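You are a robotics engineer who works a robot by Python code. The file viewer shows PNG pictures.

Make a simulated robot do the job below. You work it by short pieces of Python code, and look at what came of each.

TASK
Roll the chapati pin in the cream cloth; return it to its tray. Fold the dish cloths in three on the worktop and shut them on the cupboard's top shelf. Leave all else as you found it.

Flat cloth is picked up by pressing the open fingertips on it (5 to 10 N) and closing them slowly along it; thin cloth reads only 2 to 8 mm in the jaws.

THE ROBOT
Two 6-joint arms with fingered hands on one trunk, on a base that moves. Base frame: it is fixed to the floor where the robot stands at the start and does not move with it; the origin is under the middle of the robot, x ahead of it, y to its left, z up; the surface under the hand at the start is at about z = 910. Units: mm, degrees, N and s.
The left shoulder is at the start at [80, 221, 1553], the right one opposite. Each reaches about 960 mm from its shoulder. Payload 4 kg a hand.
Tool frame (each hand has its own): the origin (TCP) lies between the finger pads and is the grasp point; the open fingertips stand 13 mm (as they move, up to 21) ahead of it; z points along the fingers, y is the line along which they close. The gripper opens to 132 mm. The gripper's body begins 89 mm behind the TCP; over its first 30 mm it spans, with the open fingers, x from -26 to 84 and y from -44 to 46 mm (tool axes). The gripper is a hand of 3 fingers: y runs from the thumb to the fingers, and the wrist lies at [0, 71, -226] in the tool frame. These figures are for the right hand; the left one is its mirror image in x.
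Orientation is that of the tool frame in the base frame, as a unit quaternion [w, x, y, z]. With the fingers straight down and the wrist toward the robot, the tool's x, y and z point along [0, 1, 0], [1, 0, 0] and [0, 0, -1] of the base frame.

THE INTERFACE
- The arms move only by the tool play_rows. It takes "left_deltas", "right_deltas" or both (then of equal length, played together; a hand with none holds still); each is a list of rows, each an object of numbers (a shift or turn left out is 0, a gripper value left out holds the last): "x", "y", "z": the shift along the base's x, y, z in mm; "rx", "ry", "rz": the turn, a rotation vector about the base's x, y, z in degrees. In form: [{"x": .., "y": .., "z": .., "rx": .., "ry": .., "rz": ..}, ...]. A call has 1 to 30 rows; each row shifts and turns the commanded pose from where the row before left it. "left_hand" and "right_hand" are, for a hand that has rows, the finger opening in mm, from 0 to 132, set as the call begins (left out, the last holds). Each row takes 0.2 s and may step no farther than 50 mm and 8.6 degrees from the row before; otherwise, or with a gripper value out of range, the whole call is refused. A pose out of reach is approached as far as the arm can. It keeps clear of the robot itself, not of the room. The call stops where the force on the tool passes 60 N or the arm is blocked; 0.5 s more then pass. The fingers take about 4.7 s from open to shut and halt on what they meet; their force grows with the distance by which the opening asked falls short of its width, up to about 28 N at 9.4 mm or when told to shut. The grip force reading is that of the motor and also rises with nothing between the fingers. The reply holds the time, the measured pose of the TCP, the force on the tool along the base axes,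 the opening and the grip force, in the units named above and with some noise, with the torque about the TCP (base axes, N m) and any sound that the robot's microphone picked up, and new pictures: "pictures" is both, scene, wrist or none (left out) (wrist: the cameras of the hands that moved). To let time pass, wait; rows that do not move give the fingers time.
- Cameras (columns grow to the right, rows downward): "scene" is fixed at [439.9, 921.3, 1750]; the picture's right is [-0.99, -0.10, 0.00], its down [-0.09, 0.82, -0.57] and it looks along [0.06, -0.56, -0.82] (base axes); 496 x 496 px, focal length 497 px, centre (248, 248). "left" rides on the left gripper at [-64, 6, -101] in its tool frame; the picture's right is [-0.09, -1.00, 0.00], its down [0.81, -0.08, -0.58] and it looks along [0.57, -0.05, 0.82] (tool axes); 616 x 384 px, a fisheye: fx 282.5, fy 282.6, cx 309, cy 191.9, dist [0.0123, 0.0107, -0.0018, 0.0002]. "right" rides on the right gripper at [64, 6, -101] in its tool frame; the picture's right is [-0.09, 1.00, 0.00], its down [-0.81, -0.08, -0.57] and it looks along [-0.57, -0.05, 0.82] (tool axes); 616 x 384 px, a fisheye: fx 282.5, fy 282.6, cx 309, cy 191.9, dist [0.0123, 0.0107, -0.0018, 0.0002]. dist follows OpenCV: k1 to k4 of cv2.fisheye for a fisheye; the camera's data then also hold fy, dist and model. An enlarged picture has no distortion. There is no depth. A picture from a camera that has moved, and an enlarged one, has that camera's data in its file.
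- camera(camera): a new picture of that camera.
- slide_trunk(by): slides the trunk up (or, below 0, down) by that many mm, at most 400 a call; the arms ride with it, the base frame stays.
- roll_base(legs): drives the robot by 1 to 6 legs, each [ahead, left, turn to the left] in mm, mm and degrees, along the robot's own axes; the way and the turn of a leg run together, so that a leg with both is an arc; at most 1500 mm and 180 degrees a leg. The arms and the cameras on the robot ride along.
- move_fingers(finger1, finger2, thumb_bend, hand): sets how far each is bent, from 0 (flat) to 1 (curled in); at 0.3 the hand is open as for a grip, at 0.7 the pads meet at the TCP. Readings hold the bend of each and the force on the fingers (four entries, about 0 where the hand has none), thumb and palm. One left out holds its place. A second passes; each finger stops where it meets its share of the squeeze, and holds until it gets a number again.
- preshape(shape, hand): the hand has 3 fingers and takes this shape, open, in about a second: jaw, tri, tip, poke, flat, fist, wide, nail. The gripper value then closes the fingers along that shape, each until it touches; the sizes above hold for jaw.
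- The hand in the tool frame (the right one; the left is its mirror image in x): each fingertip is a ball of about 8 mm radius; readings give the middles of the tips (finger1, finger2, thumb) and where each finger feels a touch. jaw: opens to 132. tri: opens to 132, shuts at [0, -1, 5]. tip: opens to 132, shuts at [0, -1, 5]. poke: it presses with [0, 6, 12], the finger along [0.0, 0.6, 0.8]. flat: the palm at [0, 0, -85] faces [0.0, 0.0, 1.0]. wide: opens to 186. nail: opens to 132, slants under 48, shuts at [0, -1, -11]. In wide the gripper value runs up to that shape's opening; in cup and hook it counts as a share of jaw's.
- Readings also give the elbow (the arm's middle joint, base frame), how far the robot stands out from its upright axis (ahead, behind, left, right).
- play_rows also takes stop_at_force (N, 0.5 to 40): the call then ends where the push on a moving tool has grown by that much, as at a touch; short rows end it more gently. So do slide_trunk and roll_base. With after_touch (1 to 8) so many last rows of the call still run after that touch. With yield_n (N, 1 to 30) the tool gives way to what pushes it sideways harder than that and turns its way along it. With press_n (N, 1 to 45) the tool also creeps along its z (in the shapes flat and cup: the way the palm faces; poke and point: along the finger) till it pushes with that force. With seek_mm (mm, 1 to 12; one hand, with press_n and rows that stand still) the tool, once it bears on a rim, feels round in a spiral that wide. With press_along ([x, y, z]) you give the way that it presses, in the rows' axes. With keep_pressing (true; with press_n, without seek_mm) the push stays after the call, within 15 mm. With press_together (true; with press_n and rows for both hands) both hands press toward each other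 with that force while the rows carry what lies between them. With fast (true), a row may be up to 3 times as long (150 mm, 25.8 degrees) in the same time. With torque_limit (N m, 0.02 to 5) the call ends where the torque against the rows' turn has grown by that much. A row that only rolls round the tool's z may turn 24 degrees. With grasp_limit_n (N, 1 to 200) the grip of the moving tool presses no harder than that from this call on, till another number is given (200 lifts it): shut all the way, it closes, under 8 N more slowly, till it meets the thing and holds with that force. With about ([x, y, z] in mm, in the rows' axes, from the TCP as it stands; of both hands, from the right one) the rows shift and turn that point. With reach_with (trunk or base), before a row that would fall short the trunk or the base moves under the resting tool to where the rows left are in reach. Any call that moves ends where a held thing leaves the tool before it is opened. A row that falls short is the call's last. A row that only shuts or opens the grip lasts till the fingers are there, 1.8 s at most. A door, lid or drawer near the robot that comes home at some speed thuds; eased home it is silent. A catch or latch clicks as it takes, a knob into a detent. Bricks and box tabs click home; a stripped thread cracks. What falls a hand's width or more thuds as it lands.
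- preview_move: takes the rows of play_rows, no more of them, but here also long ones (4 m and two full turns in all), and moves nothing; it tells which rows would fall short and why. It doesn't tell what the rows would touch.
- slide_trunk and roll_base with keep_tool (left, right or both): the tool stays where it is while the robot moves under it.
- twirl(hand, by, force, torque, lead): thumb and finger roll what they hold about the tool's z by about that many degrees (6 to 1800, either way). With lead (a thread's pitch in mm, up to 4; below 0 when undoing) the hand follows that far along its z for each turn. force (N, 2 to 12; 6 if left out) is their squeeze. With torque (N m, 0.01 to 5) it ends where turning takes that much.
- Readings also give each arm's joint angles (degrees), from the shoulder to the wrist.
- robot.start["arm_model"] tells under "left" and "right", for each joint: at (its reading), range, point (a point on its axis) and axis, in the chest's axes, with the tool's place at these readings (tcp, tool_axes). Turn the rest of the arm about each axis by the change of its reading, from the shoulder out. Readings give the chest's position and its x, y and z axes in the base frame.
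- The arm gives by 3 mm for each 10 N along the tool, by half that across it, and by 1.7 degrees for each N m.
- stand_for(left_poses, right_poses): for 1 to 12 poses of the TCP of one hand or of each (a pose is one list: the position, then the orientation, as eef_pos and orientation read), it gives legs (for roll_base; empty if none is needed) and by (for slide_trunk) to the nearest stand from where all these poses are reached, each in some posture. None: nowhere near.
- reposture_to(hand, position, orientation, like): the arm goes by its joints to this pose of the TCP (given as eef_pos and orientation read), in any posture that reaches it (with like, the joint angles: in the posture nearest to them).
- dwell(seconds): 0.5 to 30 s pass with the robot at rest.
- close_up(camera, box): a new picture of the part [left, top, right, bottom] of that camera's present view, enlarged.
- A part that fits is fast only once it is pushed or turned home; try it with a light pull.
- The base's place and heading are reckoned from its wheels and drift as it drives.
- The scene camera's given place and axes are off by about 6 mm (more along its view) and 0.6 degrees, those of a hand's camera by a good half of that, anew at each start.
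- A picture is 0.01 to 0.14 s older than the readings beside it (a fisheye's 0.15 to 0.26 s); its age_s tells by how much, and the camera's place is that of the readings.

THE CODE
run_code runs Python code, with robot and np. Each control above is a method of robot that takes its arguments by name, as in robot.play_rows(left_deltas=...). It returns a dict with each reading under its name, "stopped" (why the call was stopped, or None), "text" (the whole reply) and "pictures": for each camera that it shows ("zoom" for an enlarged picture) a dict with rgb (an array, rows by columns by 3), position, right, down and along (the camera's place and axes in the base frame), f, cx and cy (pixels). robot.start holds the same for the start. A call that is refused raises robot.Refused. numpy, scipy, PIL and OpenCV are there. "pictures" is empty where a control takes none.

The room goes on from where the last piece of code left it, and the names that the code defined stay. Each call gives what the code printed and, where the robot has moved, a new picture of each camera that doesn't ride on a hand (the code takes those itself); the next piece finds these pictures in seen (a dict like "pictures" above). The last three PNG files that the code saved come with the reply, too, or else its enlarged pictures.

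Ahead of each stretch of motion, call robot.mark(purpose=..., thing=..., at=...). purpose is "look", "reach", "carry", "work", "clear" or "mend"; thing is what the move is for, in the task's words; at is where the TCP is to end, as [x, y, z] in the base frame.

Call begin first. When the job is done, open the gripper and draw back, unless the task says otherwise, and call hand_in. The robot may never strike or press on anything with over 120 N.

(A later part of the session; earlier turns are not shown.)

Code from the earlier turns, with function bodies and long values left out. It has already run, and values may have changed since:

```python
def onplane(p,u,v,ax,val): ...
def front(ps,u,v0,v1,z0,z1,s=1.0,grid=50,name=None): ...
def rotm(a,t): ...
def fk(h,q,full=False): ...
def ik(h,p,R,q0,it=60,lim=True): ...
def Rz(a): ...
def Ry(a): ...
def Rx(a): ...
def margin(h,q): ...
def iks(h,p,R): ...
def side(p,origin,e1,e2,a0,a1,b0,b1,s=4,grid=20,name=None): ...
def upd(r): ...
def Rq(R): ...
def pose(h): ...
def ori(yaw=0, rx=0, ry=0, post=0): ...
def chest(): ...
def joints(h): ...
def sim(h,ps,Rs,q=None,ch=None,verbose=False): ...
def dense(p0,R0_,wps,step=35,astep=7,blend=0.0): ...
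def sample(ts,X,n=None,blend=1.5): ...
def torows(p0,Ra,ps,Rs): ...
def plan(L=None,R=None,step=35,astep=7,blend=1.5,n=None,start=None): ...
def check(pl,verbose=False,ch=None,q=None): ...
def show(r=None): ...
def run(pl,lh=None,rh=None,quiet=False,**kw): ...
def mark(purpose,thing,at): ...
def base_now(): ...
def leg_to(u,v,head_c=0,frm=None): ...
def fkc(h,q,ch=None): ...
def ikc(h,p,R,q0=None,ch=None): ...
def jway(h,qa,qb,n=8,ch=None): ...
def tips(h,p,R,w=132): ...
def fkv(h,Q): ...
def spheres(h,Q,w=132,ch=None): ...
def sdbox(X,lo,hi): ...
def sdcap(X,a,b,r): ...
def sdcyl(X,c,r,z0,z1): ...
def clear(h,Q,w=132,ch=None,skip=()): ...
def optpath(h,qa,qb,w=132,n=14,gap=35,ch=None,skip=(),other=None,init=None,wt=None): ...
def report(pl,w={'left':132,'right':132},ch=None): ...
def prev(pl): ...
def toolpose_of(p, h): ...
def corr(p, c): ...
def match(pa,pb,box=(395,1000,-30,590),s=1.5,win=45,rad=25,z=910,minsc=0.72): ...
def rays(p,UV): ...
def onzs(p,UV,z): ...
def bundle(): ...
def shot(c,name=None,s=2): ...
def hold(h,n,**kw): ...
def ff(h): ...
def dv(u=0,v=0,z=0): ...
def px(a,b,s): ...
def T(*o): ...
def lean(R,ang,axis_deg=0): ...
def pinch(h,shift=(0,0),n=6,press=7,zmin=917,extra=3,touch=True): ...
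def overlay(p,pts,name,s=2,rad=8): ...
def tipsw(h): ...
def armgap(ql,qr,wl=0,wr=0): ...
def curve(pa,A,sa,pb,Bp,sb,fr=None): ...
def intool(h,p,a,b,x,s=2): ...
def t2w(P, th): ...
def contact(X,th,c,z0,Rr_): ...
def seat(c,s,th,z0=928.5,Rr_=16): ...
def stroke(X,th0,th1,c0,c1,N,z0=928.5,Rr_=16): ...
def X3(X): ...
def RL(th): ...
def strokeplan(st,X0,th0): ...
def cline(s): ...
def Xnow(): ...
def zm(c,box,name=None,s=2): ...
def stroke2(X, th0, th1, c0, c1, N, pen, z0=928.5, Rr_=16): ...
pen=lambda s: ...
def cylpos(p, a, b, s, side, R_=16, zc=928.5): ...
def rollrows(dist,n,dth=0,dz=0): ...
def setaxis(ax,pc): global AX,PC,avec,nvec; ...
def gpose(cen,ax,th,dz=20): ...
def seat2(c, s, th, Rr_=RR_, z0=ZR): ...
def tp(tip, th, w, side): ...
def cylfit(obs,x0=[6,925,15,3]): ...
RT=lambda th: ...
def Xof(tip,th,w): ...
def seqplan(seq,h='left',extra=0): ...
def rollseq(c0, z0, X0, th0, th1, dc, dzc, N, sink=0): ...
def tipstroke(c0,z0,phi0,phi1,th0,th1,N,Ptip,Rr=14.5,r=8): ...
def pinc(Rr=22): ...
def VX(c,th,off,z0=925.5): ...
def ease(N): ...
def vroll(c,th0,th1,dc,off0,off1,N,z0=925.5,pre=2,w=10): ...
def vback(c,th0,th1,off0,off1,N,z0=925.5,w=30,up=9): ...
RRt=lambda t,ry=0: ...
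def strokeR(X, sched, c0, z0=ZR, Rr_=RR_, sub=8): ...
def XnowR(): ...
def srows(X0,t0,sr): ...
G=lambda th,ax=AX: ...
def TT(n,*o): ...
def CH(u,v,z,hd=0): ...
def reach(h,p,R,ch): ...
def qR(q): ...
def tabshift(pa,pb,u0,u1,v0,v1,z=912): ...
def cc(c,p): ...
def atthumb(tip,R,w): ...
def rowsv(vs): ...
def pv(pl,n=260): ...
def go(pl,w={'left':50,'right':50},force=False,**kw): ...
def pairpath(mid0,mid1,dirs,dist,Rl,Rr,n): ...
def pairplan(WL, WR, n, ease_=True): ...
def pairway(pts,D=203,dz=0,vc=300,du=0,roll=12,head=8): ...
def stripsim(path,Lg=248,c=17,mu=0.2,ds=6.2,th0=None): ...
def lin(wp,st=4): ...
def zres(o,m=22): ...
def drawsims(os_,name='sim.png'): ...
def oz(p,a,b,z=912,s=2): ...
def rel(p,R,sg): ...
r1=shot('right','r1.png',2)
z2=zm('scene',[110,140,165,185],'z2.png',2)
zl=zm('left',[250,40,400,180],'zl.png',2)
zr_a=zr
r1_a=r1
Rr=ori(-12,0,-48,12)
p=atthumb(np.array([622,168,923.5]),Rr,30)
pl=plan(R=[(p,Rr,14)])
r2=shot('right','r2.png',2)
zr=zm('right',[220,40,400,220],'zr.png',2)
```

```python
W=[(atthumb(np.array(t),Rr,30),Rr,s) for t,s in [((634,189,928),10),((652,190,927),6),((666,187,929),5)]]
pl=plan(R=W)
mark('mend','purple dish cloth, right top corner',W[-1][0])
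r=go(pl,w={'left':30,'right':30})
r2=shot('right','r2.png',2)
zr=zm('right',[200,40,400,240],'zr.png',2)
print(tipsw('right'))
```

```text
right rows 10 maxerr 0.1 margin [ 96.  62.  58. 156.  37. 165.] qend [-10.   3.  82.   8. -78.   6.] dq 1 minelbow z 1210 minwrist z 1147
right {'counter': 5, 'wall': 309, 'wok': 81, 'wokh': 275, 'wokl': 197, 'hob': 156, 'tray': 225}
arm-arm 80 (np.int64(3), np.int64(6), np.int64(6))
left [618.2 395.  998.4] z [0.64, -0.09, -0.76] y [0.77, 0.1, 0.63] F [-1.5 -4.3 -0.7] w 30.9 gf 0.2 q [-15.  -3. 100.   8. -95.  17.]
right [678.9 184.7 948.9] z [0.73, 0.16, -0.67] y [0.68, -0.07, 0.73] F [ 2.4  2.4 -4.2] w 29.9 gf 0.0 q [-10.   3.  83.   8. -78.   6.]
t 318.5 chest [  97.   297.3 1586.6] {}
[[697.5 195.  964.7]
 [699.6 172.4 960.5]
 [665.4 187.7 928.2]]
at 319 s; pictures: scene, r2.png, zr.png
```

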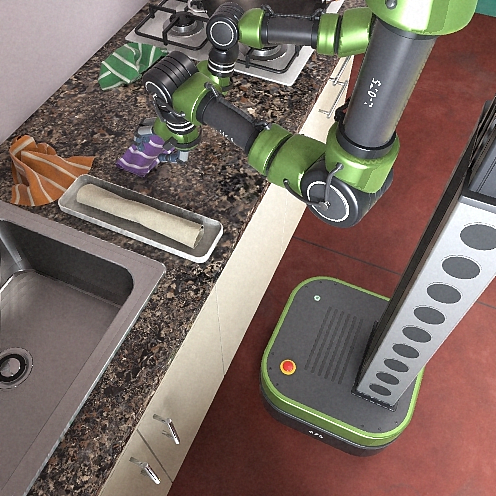

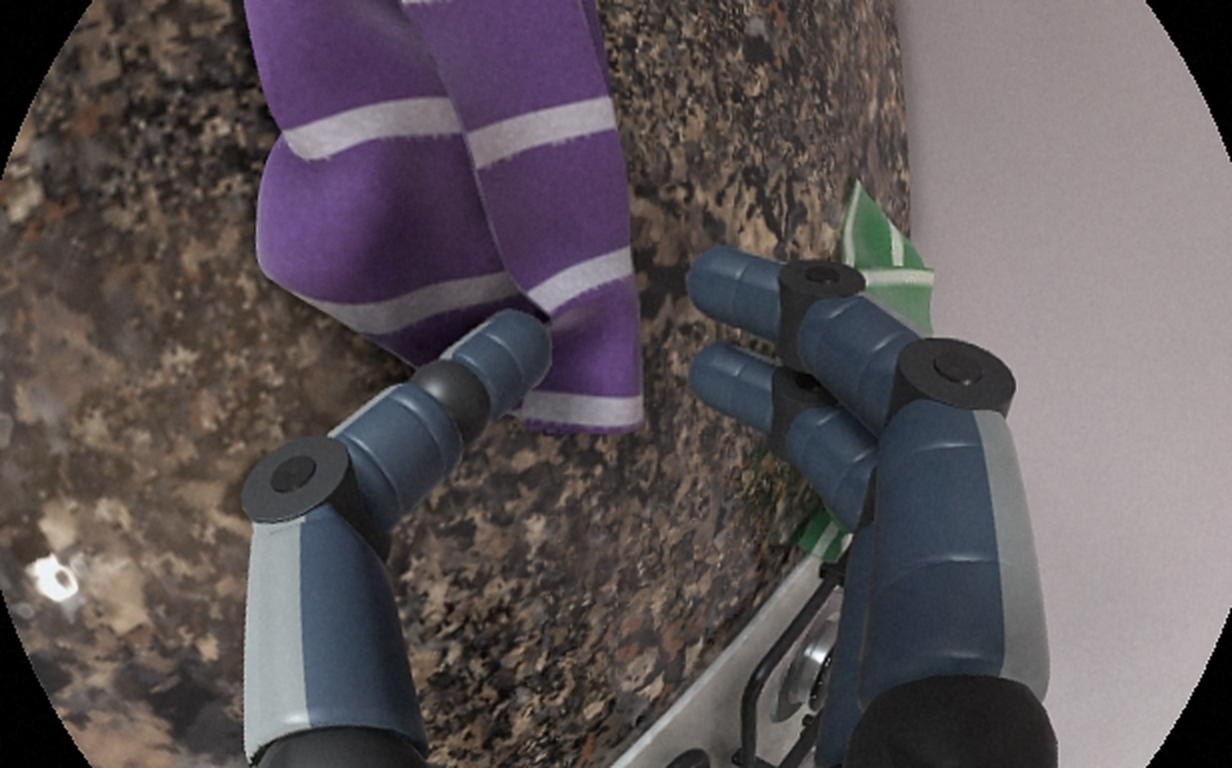

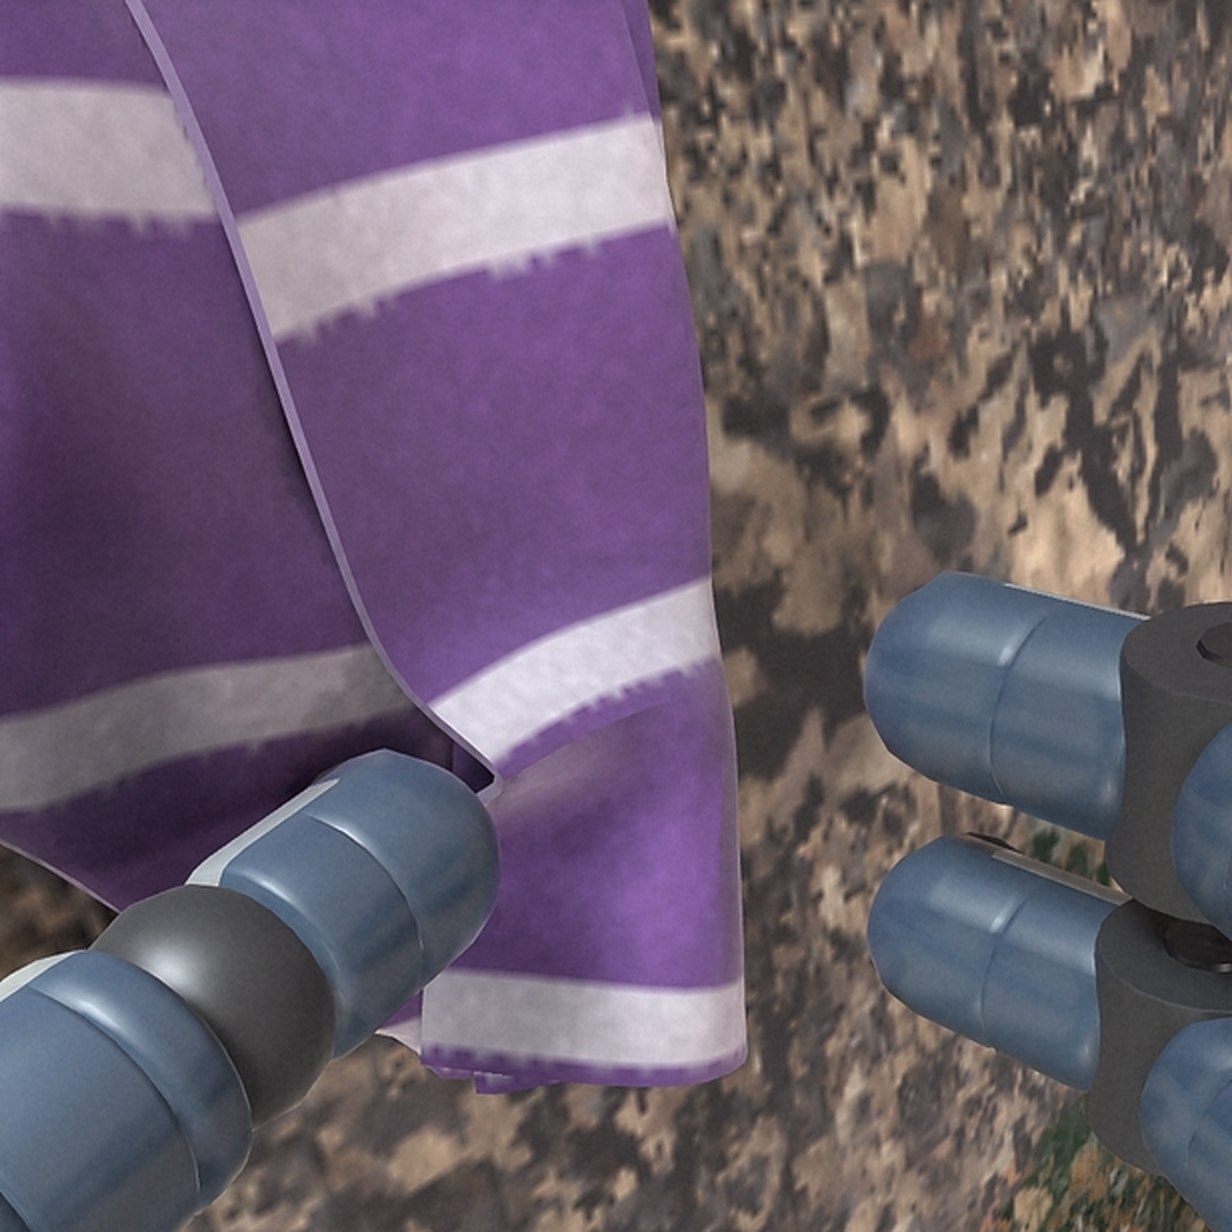

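```python
for nm,(a,b,z) in dict(apex=(497,785,932),S6l=(432,710,928),mid=(345,560,929),S5r=(275,342,930),S5l=(238,228,930),corner=(422,1060,914),ridge6=(715,620,930),ridge5=(662,170,930),ridge7=(742,1020,926)).items():
    print(nm, oz(zr,a,b,z))
for t in (10,15,20,25,30):
    R_=ori(-12,0,-t,12); p=atthumb(np.array([657,215,925.5]),R_,20)
    print(t,p, ikc('right',p,R_,chest(),joints('right')) if False else '')
    pl=plan(R=[(p,R_,14)]); c=check(pl,verbose=True)
```

```text
apex [675. 189. 932.]
S6l [673. 196. 928.]
mid [667. 210. 929.]
S5r [666. 226. 930.]
S5l [665. 234. 930.]
corner [671. 159. 914.]
ridge6 [705. 195. 930.]
ridge5 [707. 233. 930.]
ridge7 [704. 150. 926.]
10 [675.1 214.8 932.6] 
[679. 187. 948.] [-11.   4.  82.   8. -80.   6.] 0.0 elb [ 238.   87. 1216.] wr [ 571.  148. 1155.]
[678. 192. 945.] [-11.   8.  79.   8. -87.   8.] 0.0 elb [ 261.   92. 1220.] wr [ 593.  158. 1163.]
[677. 197. 942.] [-12.  12.  74.   8. -93.  10.] 0.0 elb [ 287.   99. 1228.] wr [ 619.  169. 1170.]
[677. 203. 939.] [-13.  17.  68.   8. -99.  11.] 0.0 elb [ 316.  107. 1240.] wr [ 646.  181. 1173.]
[676. 208. 936.] [ -13.   23.   60.    8. -103.   12.] 0.0 elb [ 348.  116. 1255.] wr [ 673.  192. 1172.]
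[675. 213. 934.] [ -14.   29.   50.    9. -105.   13.] 0.1 elb [ 379.  125. 1276.] wr [ 697.  203. 1169.]
[675. 215. 933.] [ -14.   31.   45.    9. -105.   13.] 0.0 elb [ 393.  129. 1286.] wr [ 706.  206. 1167.]
right rows 7 maxerr 0.1 margin [ 93.  70.  43. 155.  10. 159.] qend [ -14.   31.   45.    9. -105.   13.] dq 10 minelbow z 1216 minwrist z 1155
15 [674.4 214.7 934.1] 
[679. 186. 948.] [-11.   4.  82.   8. -80.   6.] 0.0 elb [ 237.   86. 1215.] wr [ 570.  148. 1154.]
[678. 191. 946.] [-11.   7.  79.   8. -85.   8.] 0.0 elb [ 255.   91. 1219.] wr [ 588.  157. 1162.]
[677. 197. 943.] [-12.  11.  76.   8. -91.   9.] 0.0 elb [ 279.   97. 1226.] wr [ 611.  167. 1168.]
[676. 203. 940.] [-13.  15.  71.   8. -97.  11.] 0.0 elb [ 304.  104. 1235.] wr [ 634.  178. 1171.]
[675. 208. 937.] [ -13.   20.   64.    8. -101.   12.] 0.0 elb [ 331.  112. 1247.] wr [ 658.  189. 1172.]
[675. 213. 935.] [ -14.   24.   57.    9. -103.   13.] 0.0 elb [ 356.  119. 1260.] wr [ 678.  199. 1171.]
[674. 215. 934.] [ -14.   26.   54.    9. -104.   13.] 0.0 elb [ 365.  122. 1266.] wr [ 686.  202. 1170.]
right rows 7 maxerr 0.0 margin [ 93.  70.  52. 155.  11. 159.] qend [ -14.   26.   54.    9. -104.   13.] dq 7 minelbow z 1215 minwrist z 1154
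20 [673.6 214.5 935.5] 
[679. 187. 948.] [-11.   4.  82.   8. -80.   6.] 0.0 elb [ 237.   86. 1215.] wr [ 570.  148. 1154.]
[677. 193. 945.] [-11.   7.  79.   8. -86.   8.] 0.0 elb [ 257.   91. 1220.] wr [ 589.  159. 1162.]
[676. 200. 942.] [-12.  11.  75.   8. -92.  10.] 0.0 elb [ 281.   98. 1226.] wr [ 612.  171. 1168.]
[675. 206. 939.] [-13.  16.  70.   8. -97.  11.] 0.0 elb [ 307.  106. 1236.] wr [ 636.  183. 1171.]
[674. 212. 936.] [ -14.   20.   64.    8. -101.   13.] 0.0 elb [ 331.  113. 1247.] wr [ 657.  194. 1172.]
[674. 214. 936.] [ -14.   21.   61.    8. -102.   13.] 0.0 elb [ 340.  116. 1252.] wr [ 665.  198. 1171.]
right rows 6 maxerr 0.0 margin [ 93.  70.  59. 156.  13. 159.] qend [ -14.   21.   61.    8. -102.   13.] dq 6 minelbow z 1215 minwrist z 1154
25 [672.7 214.3 936.9] 
[678. 188. 948.] [-11.   4.  82.   8. -80.   6.] 0.0 elb [ 238.   87. 1215.] wr [ 571.  149. 1155.]
[677. 195. 945.] [-12.   8.  79.   8. -86.   8.] 0.0 elb [ 258.   92. 1220.] wr [ 590.  161. 1162.]
[675. 204. 941.] [-13.  12.  75.   8. -92.  10.] 0.0 elb [ 284.  100. 1227.] wr [ 614.  176. 1168.]
[673. 211. 938.] [-14.  16.  69.   8. -97.  12.] 0.0 elb [ 308.  108. 1236.] wr [ 636.  188. 1170.]
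[673. 214. 937.] [-14.  17.  67.   8. -99.  13.] 0.0 elb [ 317.  111. 1240.] wr [ 644.  193. 1171.]
right rows 5 maxerr 0.0 margin [ 93.  70.  65. 156.  16. 159.] qend [-14.  17.  67.   8. -99.  13.] dq 6 minelbow z 1215 minwrist z 1155
30 [671.7 214.1 938.2] 
[678. 187. 948.] [-11.   4.  82.   8. -79.   6.] 0.0 elb [ 236.   86. 1215.] wr [ 568.  148. 1154.]
[676. 195. 945.] [-12.   6.  80.   8. -84.   8.] 0.0 elb [ 251.   91. 1218.] wr [ 583.  159. 1159.]
[674. 204. 942.] [-13.  10.  77.   8. -90.  10.] 0.0 elb [ 271.   97. 1224.] wr [ 602.  173. 1165.]
[672. 211. 939.] [-14.  13.  73.   8. -93.  12.] 0.0 elb [ 289.  103. 1229.] wr [ 617.  185. 1168.]
[672. 214. 938.] [-14.  14.  72.   8. -95.  12.] 0.2 elb [ 295.  105. 1231.] wr [ 623.  189. 1168.]
right rows 5 maxerr 0.2 margin [ 93.  70.  65. 156.  20. 160.] qend [-14.  14.  72.   8. -95.  12.] dq 5 minelbow z 1215 minwrist z 1154
at 319 s; pictures: none, as the robot has not moved
```

```python
R1=ori(-12,0,-38,12); R2=ori(-12,0,-17,12)
W=[(atthumb(np.array([657,196,928]),R1,26),R1,10),(atthumb(np.array([658,206,925.5]),R2,22),R2,8)]
pl=plan(R=W)
mark('mend','purple dish cloth, right top corner',W[-1][0])
r=go(pl,w={'left':30,'right':22},rh=22)
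r2=shot('right','r2.png',2)
zr=zm('right',[200,40,400,240],'zr.png',2)
print(tipsw('right'),ff('right'))
```

```text
right rows 6 maxerr 0.0 margin [ 94.  70.  55. 156.  12. 160.] qend [ -13.   24.   57.    8. -103.   12.] dq 8 minelbow z 1215 minwrist z 1155
right {'counter': 6, 'wall': 266, 'wok': 95, 'wokh': 287, 'wokl': 182, 'hob': 177, 'tray': 203}
arm-arm 80 (np.int64(2), np.int64(6), np.int64(6))
left [617.9 395.1 998.7] z [0.64, -0.09, -0.76] y [0.77, 0.1, 0.63] F [-1.3 -4.2 -0.3] w 30.9 gf 0.0 q [-15.  -3. 100.   8. -95.  17.]
right [676.6 205.5 935.7] z [0.29, 0.06, -0.96] y [0.96, -0.01, 0.29] F [ 2.5  3.9 -2.4] w 21.9 gf 0.1 q [ -13.   23.   59.    8. -104.   12.]
t 320.3 chest [  97.3  297.5 1586.6] {}
right ff [0.1, 0.0, 0.0, 0.0, 0.0, 0.0] tips [[11.2, 18.9, 4.9], [-11.8, 19.4, 5.4], [0.1, -20.0, 3.8]] bend [0.63, 0.63, 0.63]
[[696.  216.9 937.1]
 [696.8 193.9 935.5]
 [658.6 206.  926.3]] None
at 320 s; pictures: scene, r2.png, zr.png
```

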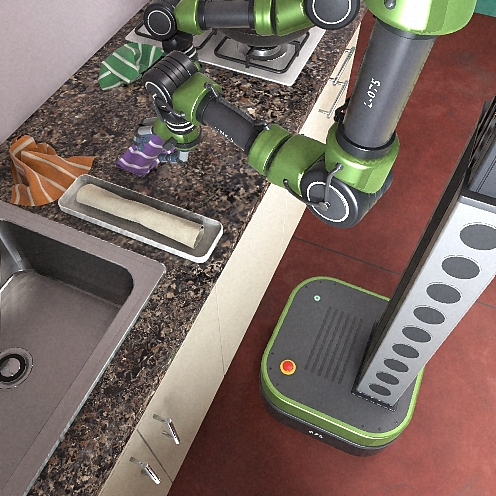

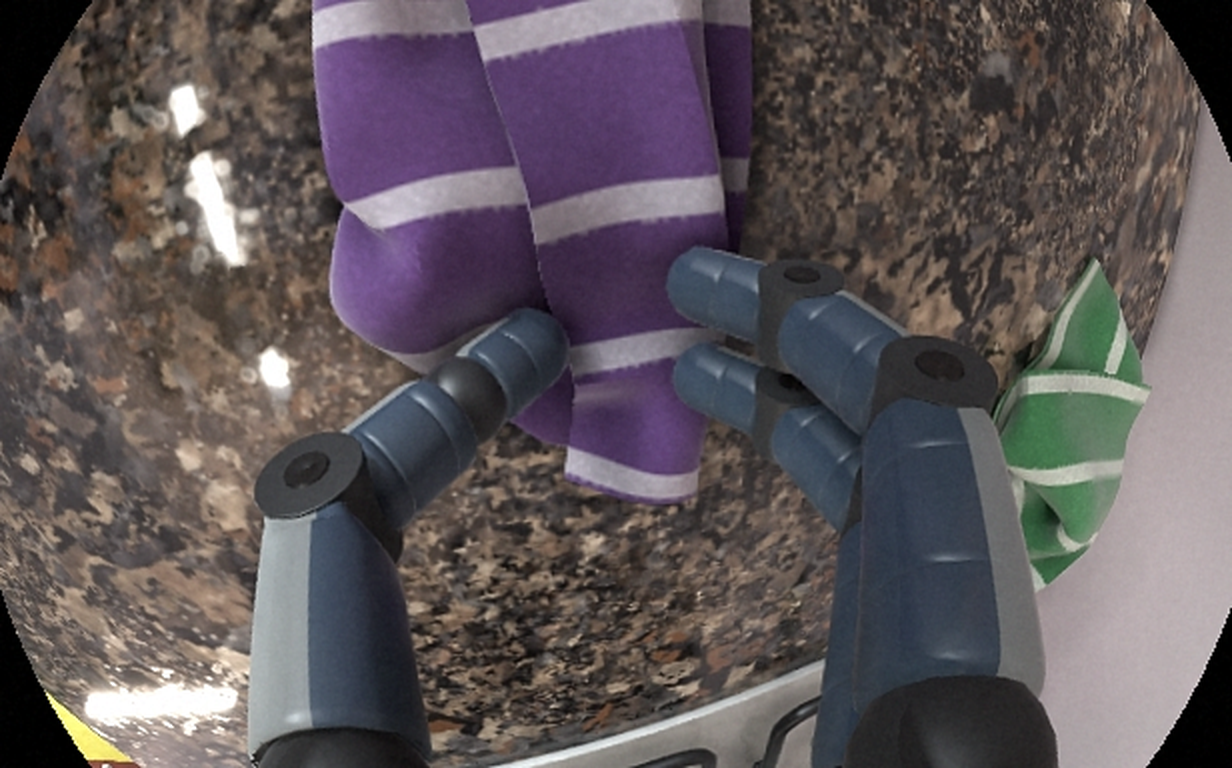

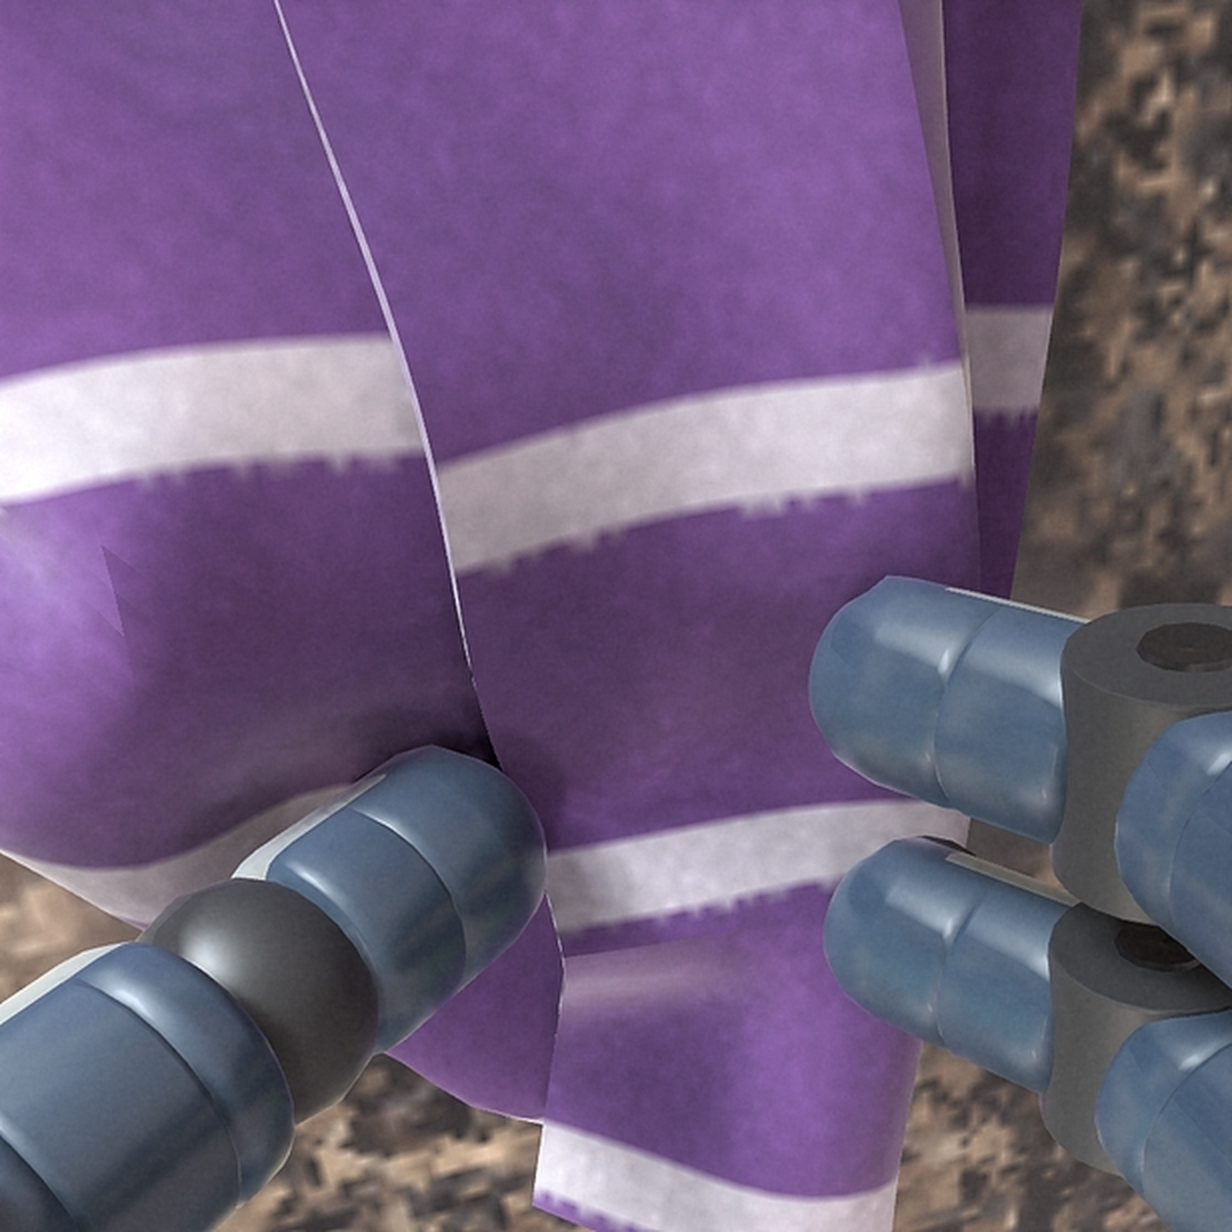

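```python
mark('mend','purple dish cloth, right top corner',(669,205,932))
r=upd(robot.play_rows(right_deltas=rowsv([(-1,0,-2),(-2,0,-1.5),(-2,0,0),(-2,0,0),(-1,0,0),(0,0,0),(0,0,0)]),right_hand=0))
print(pose('right')[0],tipsw('right')); ff('right')
zr=zm('right',[200,40,400,240],'zr.png',2)
r2=shot('right','r2.png',2)
```

```text
[669.2 205.6 931.9] [[669.7 218.1 928. ]
 [670.5 193.6 927.4]
 [670.6 205.9 929.9]]
right ff [0.0, 0.0, 0.1, 0.1, 0.0, 0.0] tips [[12.3, -0.8, 4.6], [-12.2, 0.0, 4.0], [0.2, 0.7, 2.3]] bend [0.73, 0.73, 0.7]
at 322 s; pictures: scene, zr.png, r2.png
```

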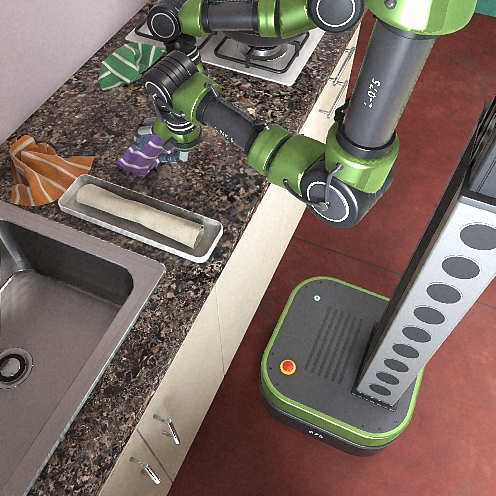

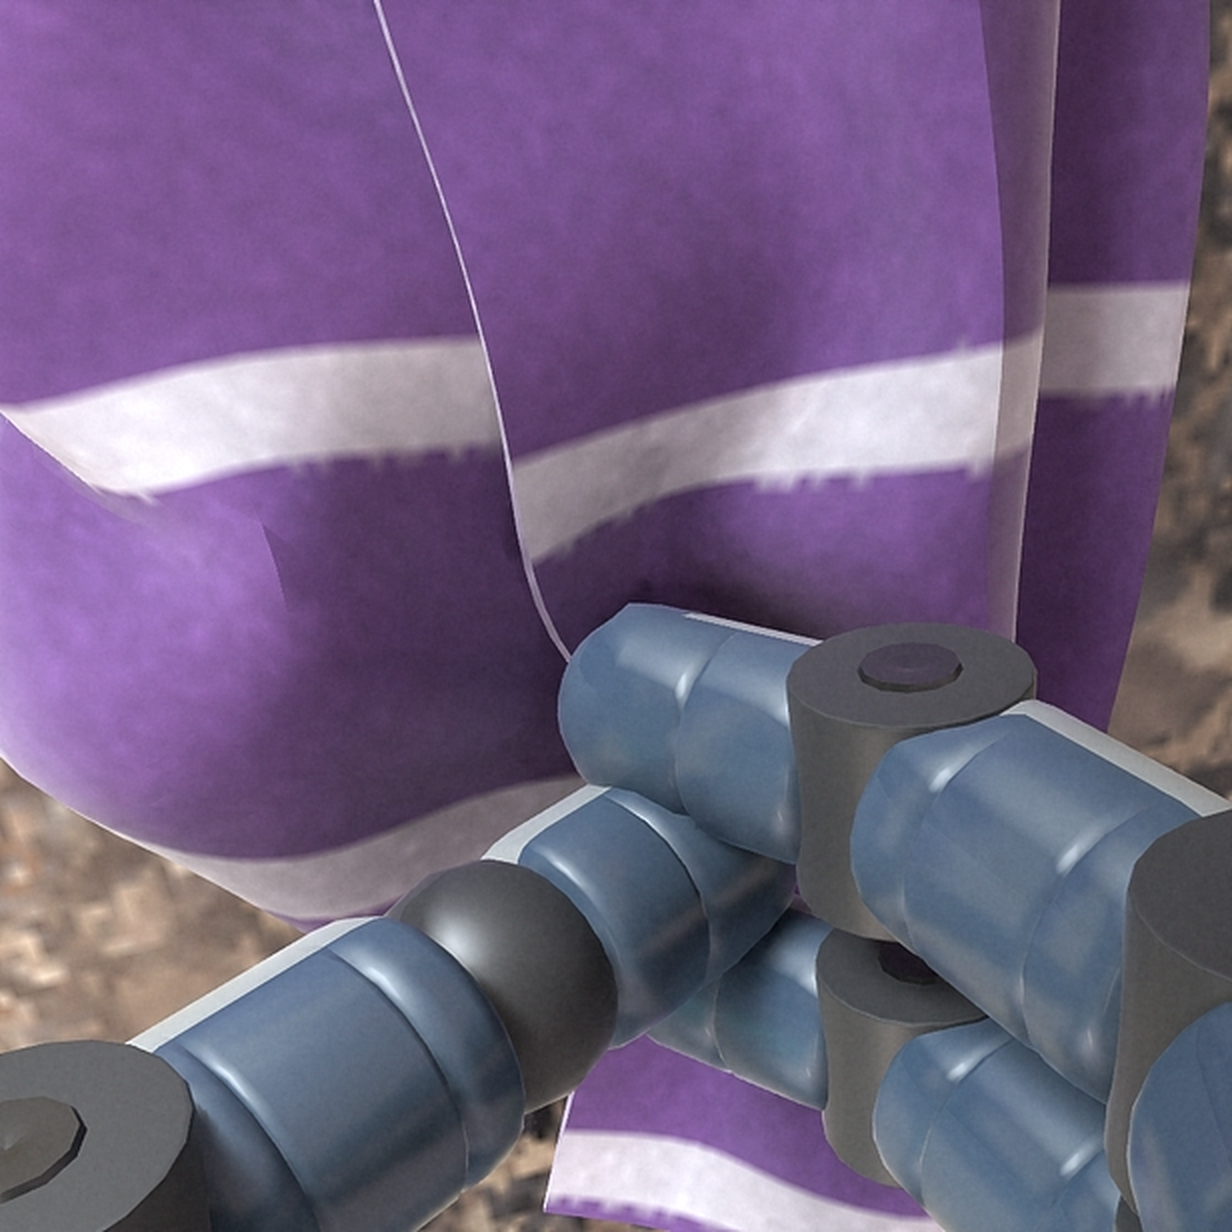

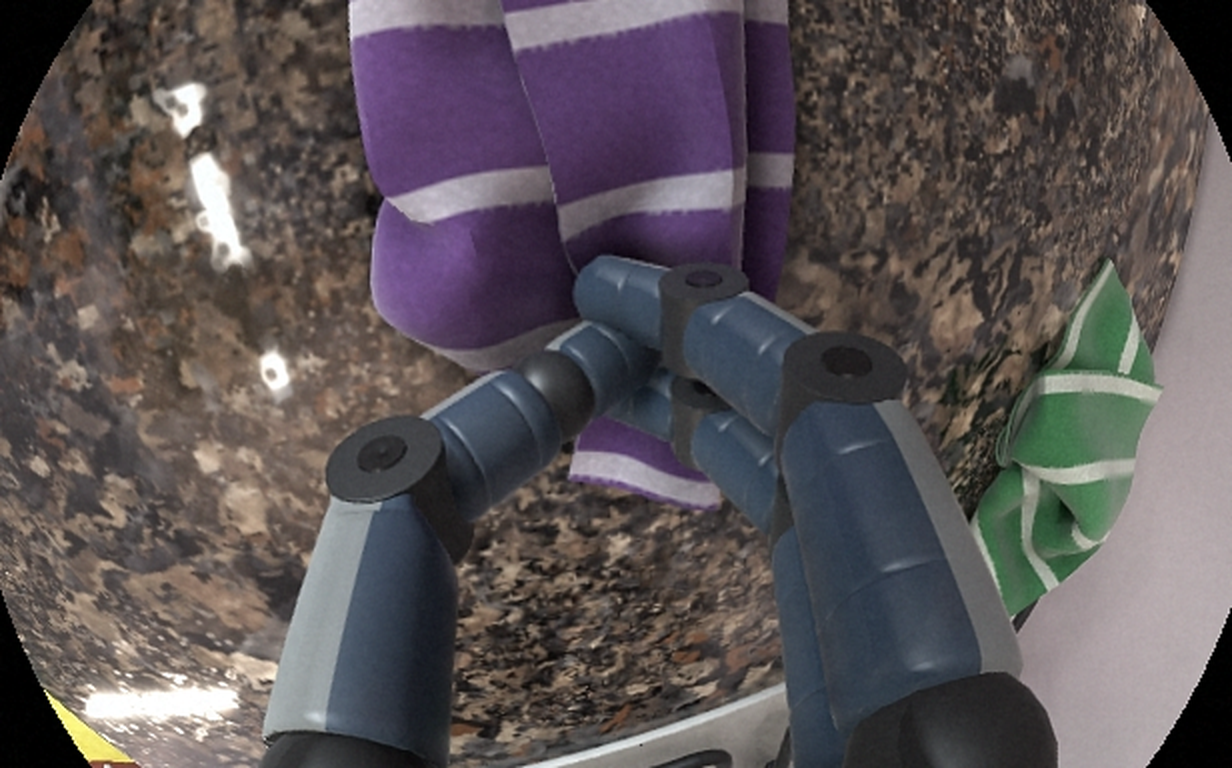

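```python
z2=zm('scene',[110,140,165,185],'z2.png',2)
zl=zm('left',[250,40,400,180],'zl.png',2)
```

```text
at 322 s; pictures: z2.png, zl.png
```

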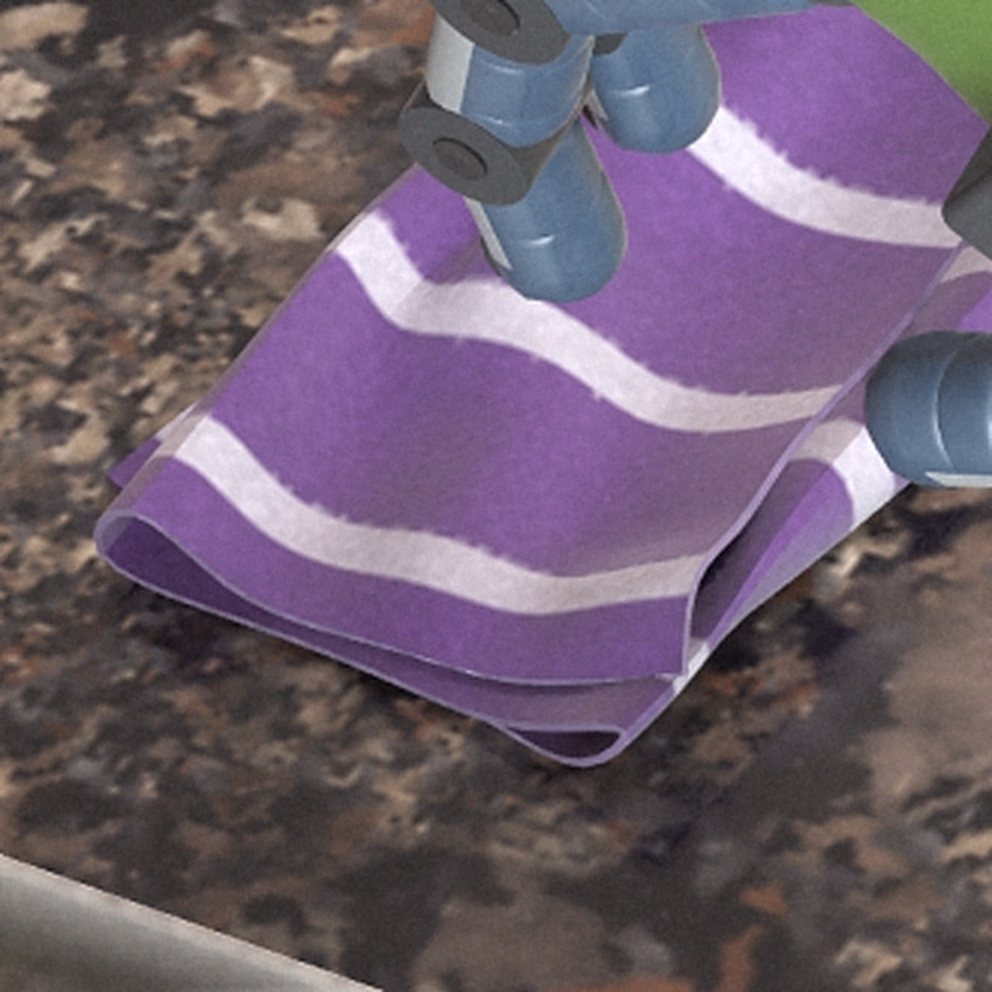

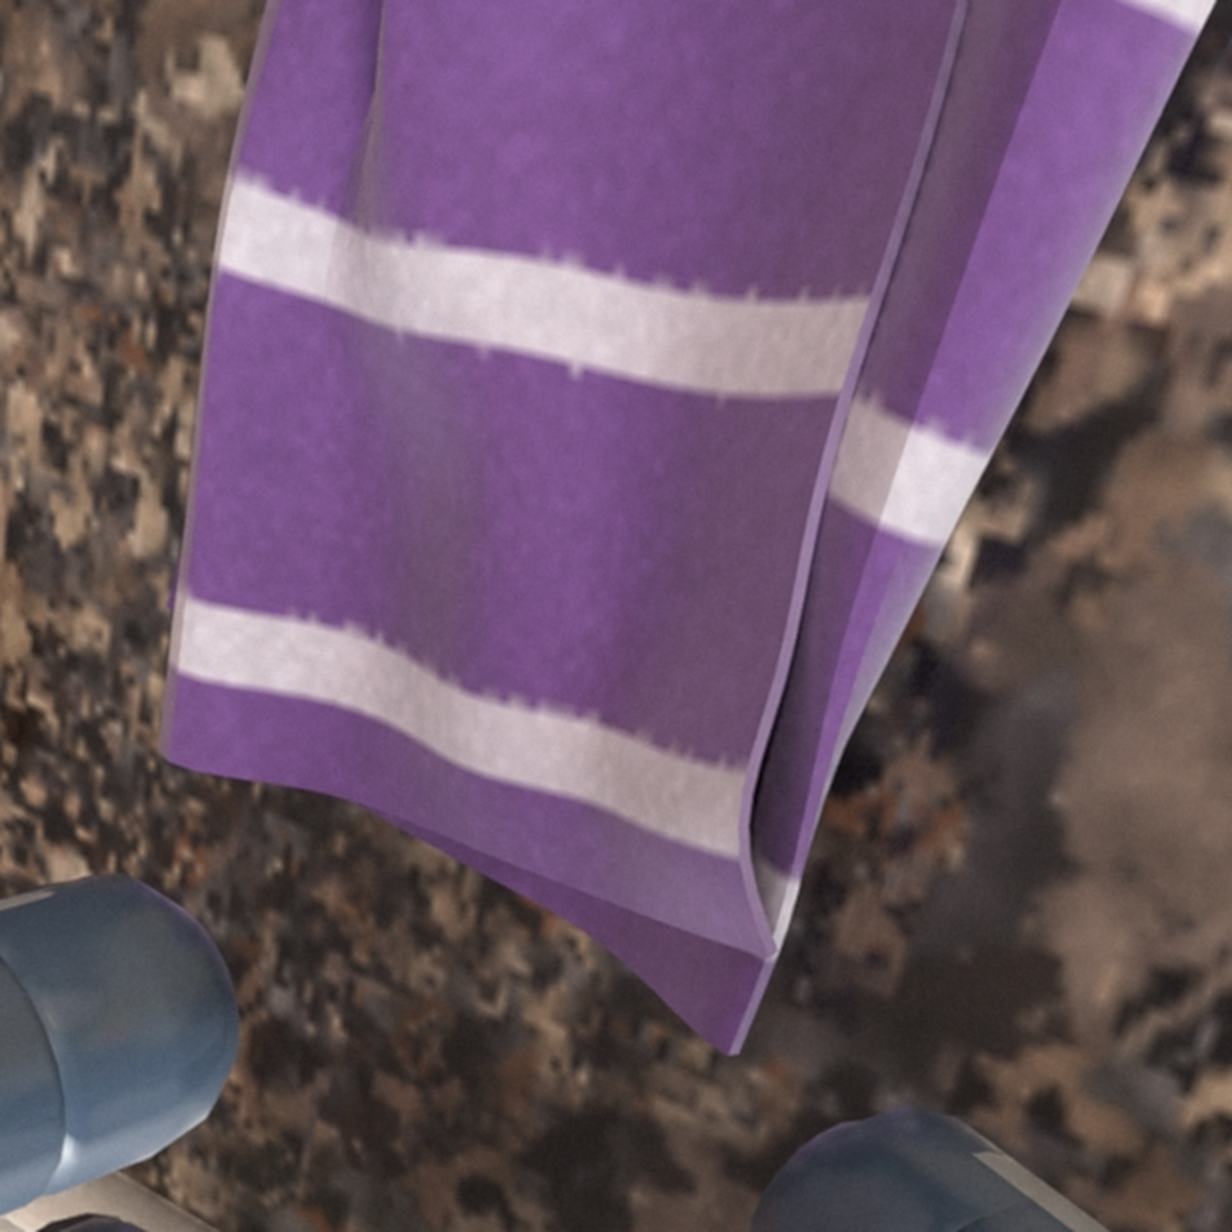

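```python
Rl=ori(0,0,-5,0)
pLt=atthumb(np.array([628,384,921.5]),Rl,44)
print(pLt)
pR,RR_=pose('right')
Rr=ori(-12,0,-48,12)
pRw=atthumb(np.array([625,178,945]),Rr,30)
pl=plan(L=[(pLt+[-8,2,40],ori(4,0,-15,-2),20),(pLt+[0,0,8],Rl,10)],R=[(pR+[-4,-3,18],RR_,10),(pRw,Rr,14)])
mark('mend','purple dish cloth, left top corner',pLt)
r=go(pl,w={'left':44,'right':30},lh=44,rh=30)
print(tipsw('left'))
l2=shot('left','l2.png',2)
z2=zm('scene',[100,125,175,195],'z2.png',2)
```

```text
[658.5 384.  928.1]
left rows 9 maxerr 0.0 margin [ 92.  65.  42. 155.   2. 154.] qend [ -14.   32.   44.    8. -110.   14.] dq 9 minelbow z 1212 minwrist z 1167
right rows 9 maxerr 0.1 margin [ 94.  62.  54. 156.   8. 159.] qend [-10.  -4.  93.   8. -81.   6.] dq 7 minelbow z 1210 minwrist z 1167
left {'counter': 10, 'wall': 236, 'wok': 288, 'wokh': 530, 'wokl': 339, 'hob': 350, 'tray': 56}
right {'counter': 4, 'wall': 274, 'wok': 99, 'wokh': 288, 'wokl': 185, 'hob': 170, 'tray': 202}
arm-arm 32 (np.int64(3), np.int64(6), np.int64(6))
left [658.9 383.8 936. ] z [0.08, -0.0, -1.0] y [1.0, -0.01, 0.08] F [-1.3 -2.7  1.3] w 44.4 gf 0.1 q [ -14.   31.   45.    8. -110.   14.]
right [637.8 175.8 965. ] z [0.72, 0.16, -0.67] y [0.69, -0.07, 0.72] F [ 2.6  2.4 -4.3] w 28.6 gf 0.1 q [-10.  -4.  94.   8. -81.   6.]
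t 324.6 chest [  97.9  297.1 1586.6] {}
[[689.6 371.6 933.4]
 [688.8 395.5 933.6]
 [628.5 384.7 929.3]]
at 325 s; pictures: scene, l2.png, z2.png
```

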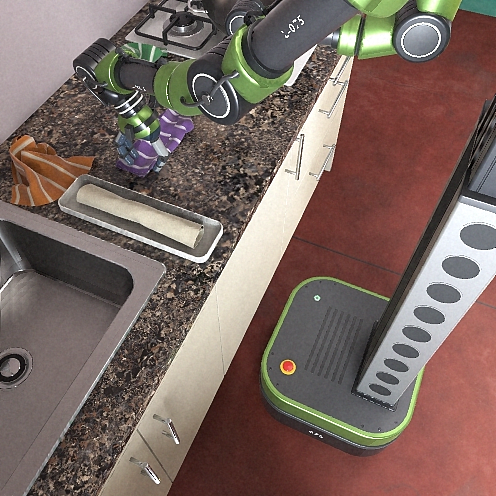

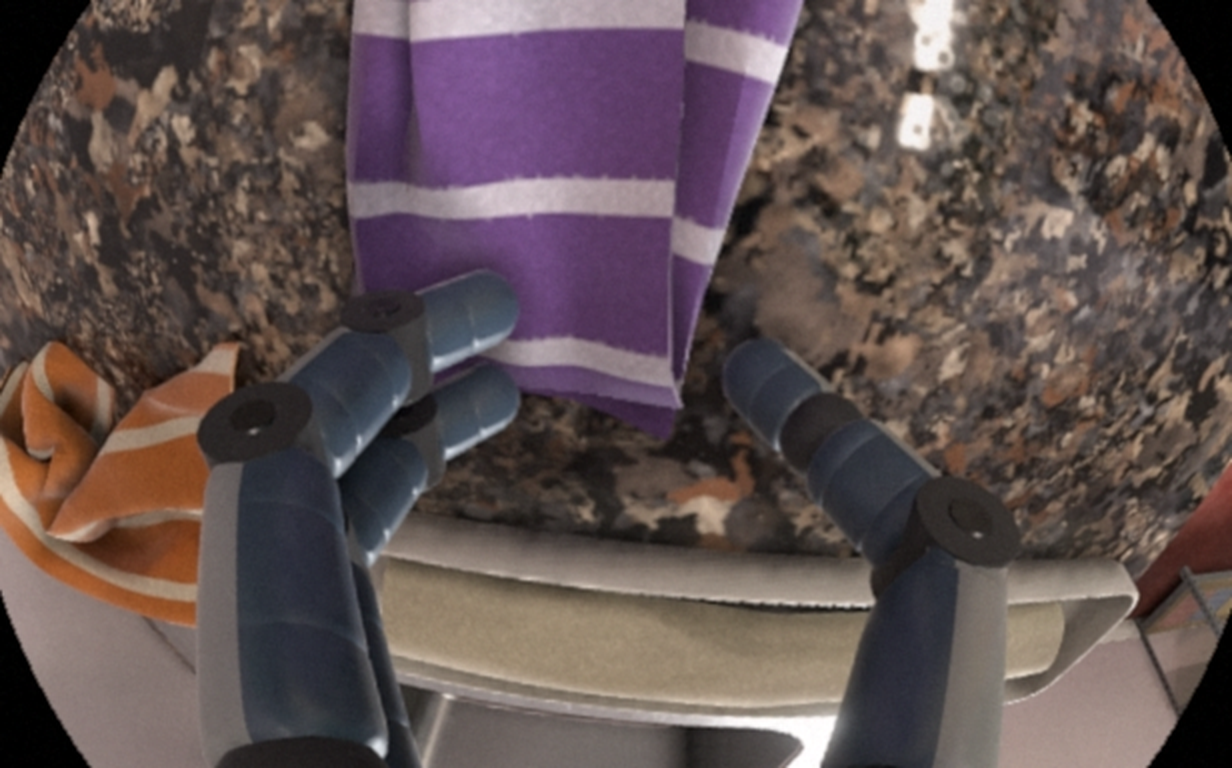

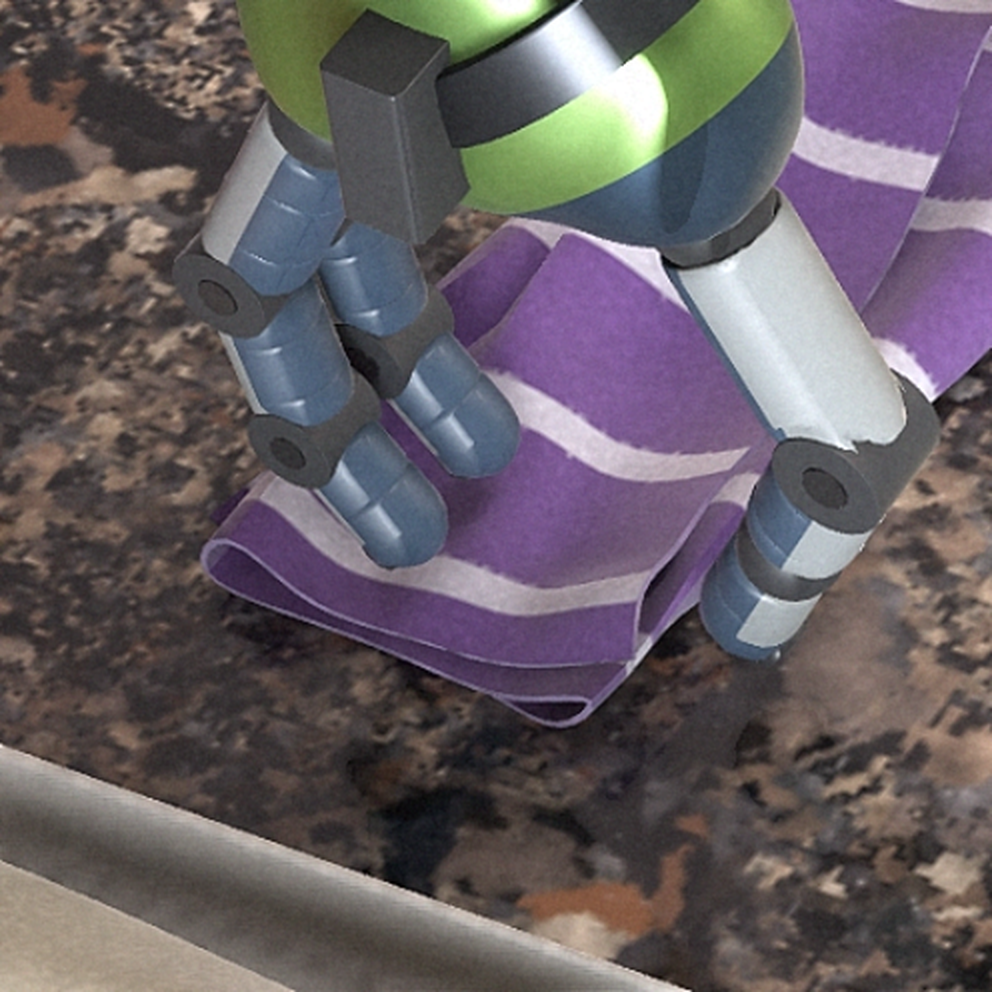

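```python
mark('mend','purple dish cloth, left top corner',(659,384,927))
r=upd(robot.play_rows(left_deltas=rowsv([(0,0,-4),(0,0,-3),(0,0,-2),(0,0,-2),(0,0,-1.5)]),stop_at_force=4))
print(r['stopped'],pose('left')[0],tipsw('left')); ff('left')
r=upd(robot.play_rows(left_deltas=rowsv([(0,0,0)]*6),left_hand=16,press_n=4))
print(r['stopped'],pose('left')[0],tipsw('left')); ff('left')
zl=zm('left',[220,80,420,260],'zl.png',2)
z2=zm('scene',[105,135,165,190],'z2.png',2)
```

```text
stopped in row 5 (left hand): the force on the tool changed by as much as was asked; the commanded pose now lies on the row's line, as far along as the tool got [658.8 383.5 926.9] [[689.5 371.2 924.2]
 [688.7 395.1 924.4]
 [628.4 384.4 920.3]]
left ff [0.1, 0.0, 0.0, 0.0, 0.6, 0.0] tips [[-12.0, 30.4, 5.2], [11.9, 29.5, 4.9], [0.7, -30.9, 4.1]] bend [0.57, 0.57, 0.56]
None [659.1 383.7 924.9] [[671.7 371.8 921. ]
 [670.  395.5 921.5]
 [647.2 384.1 921. ]]
left ff [0.0, 0.1, 0.0, 0.0, 2.9, 0.0] tips [[-11.8, 12.3, 4.9], [11.9, 10.5, 4.3], [0.4, -12.2, 2.9]] bend [0.68, 0.69, 0.68]
at 329 s; pictures: scene, zl.png, z2.png
```

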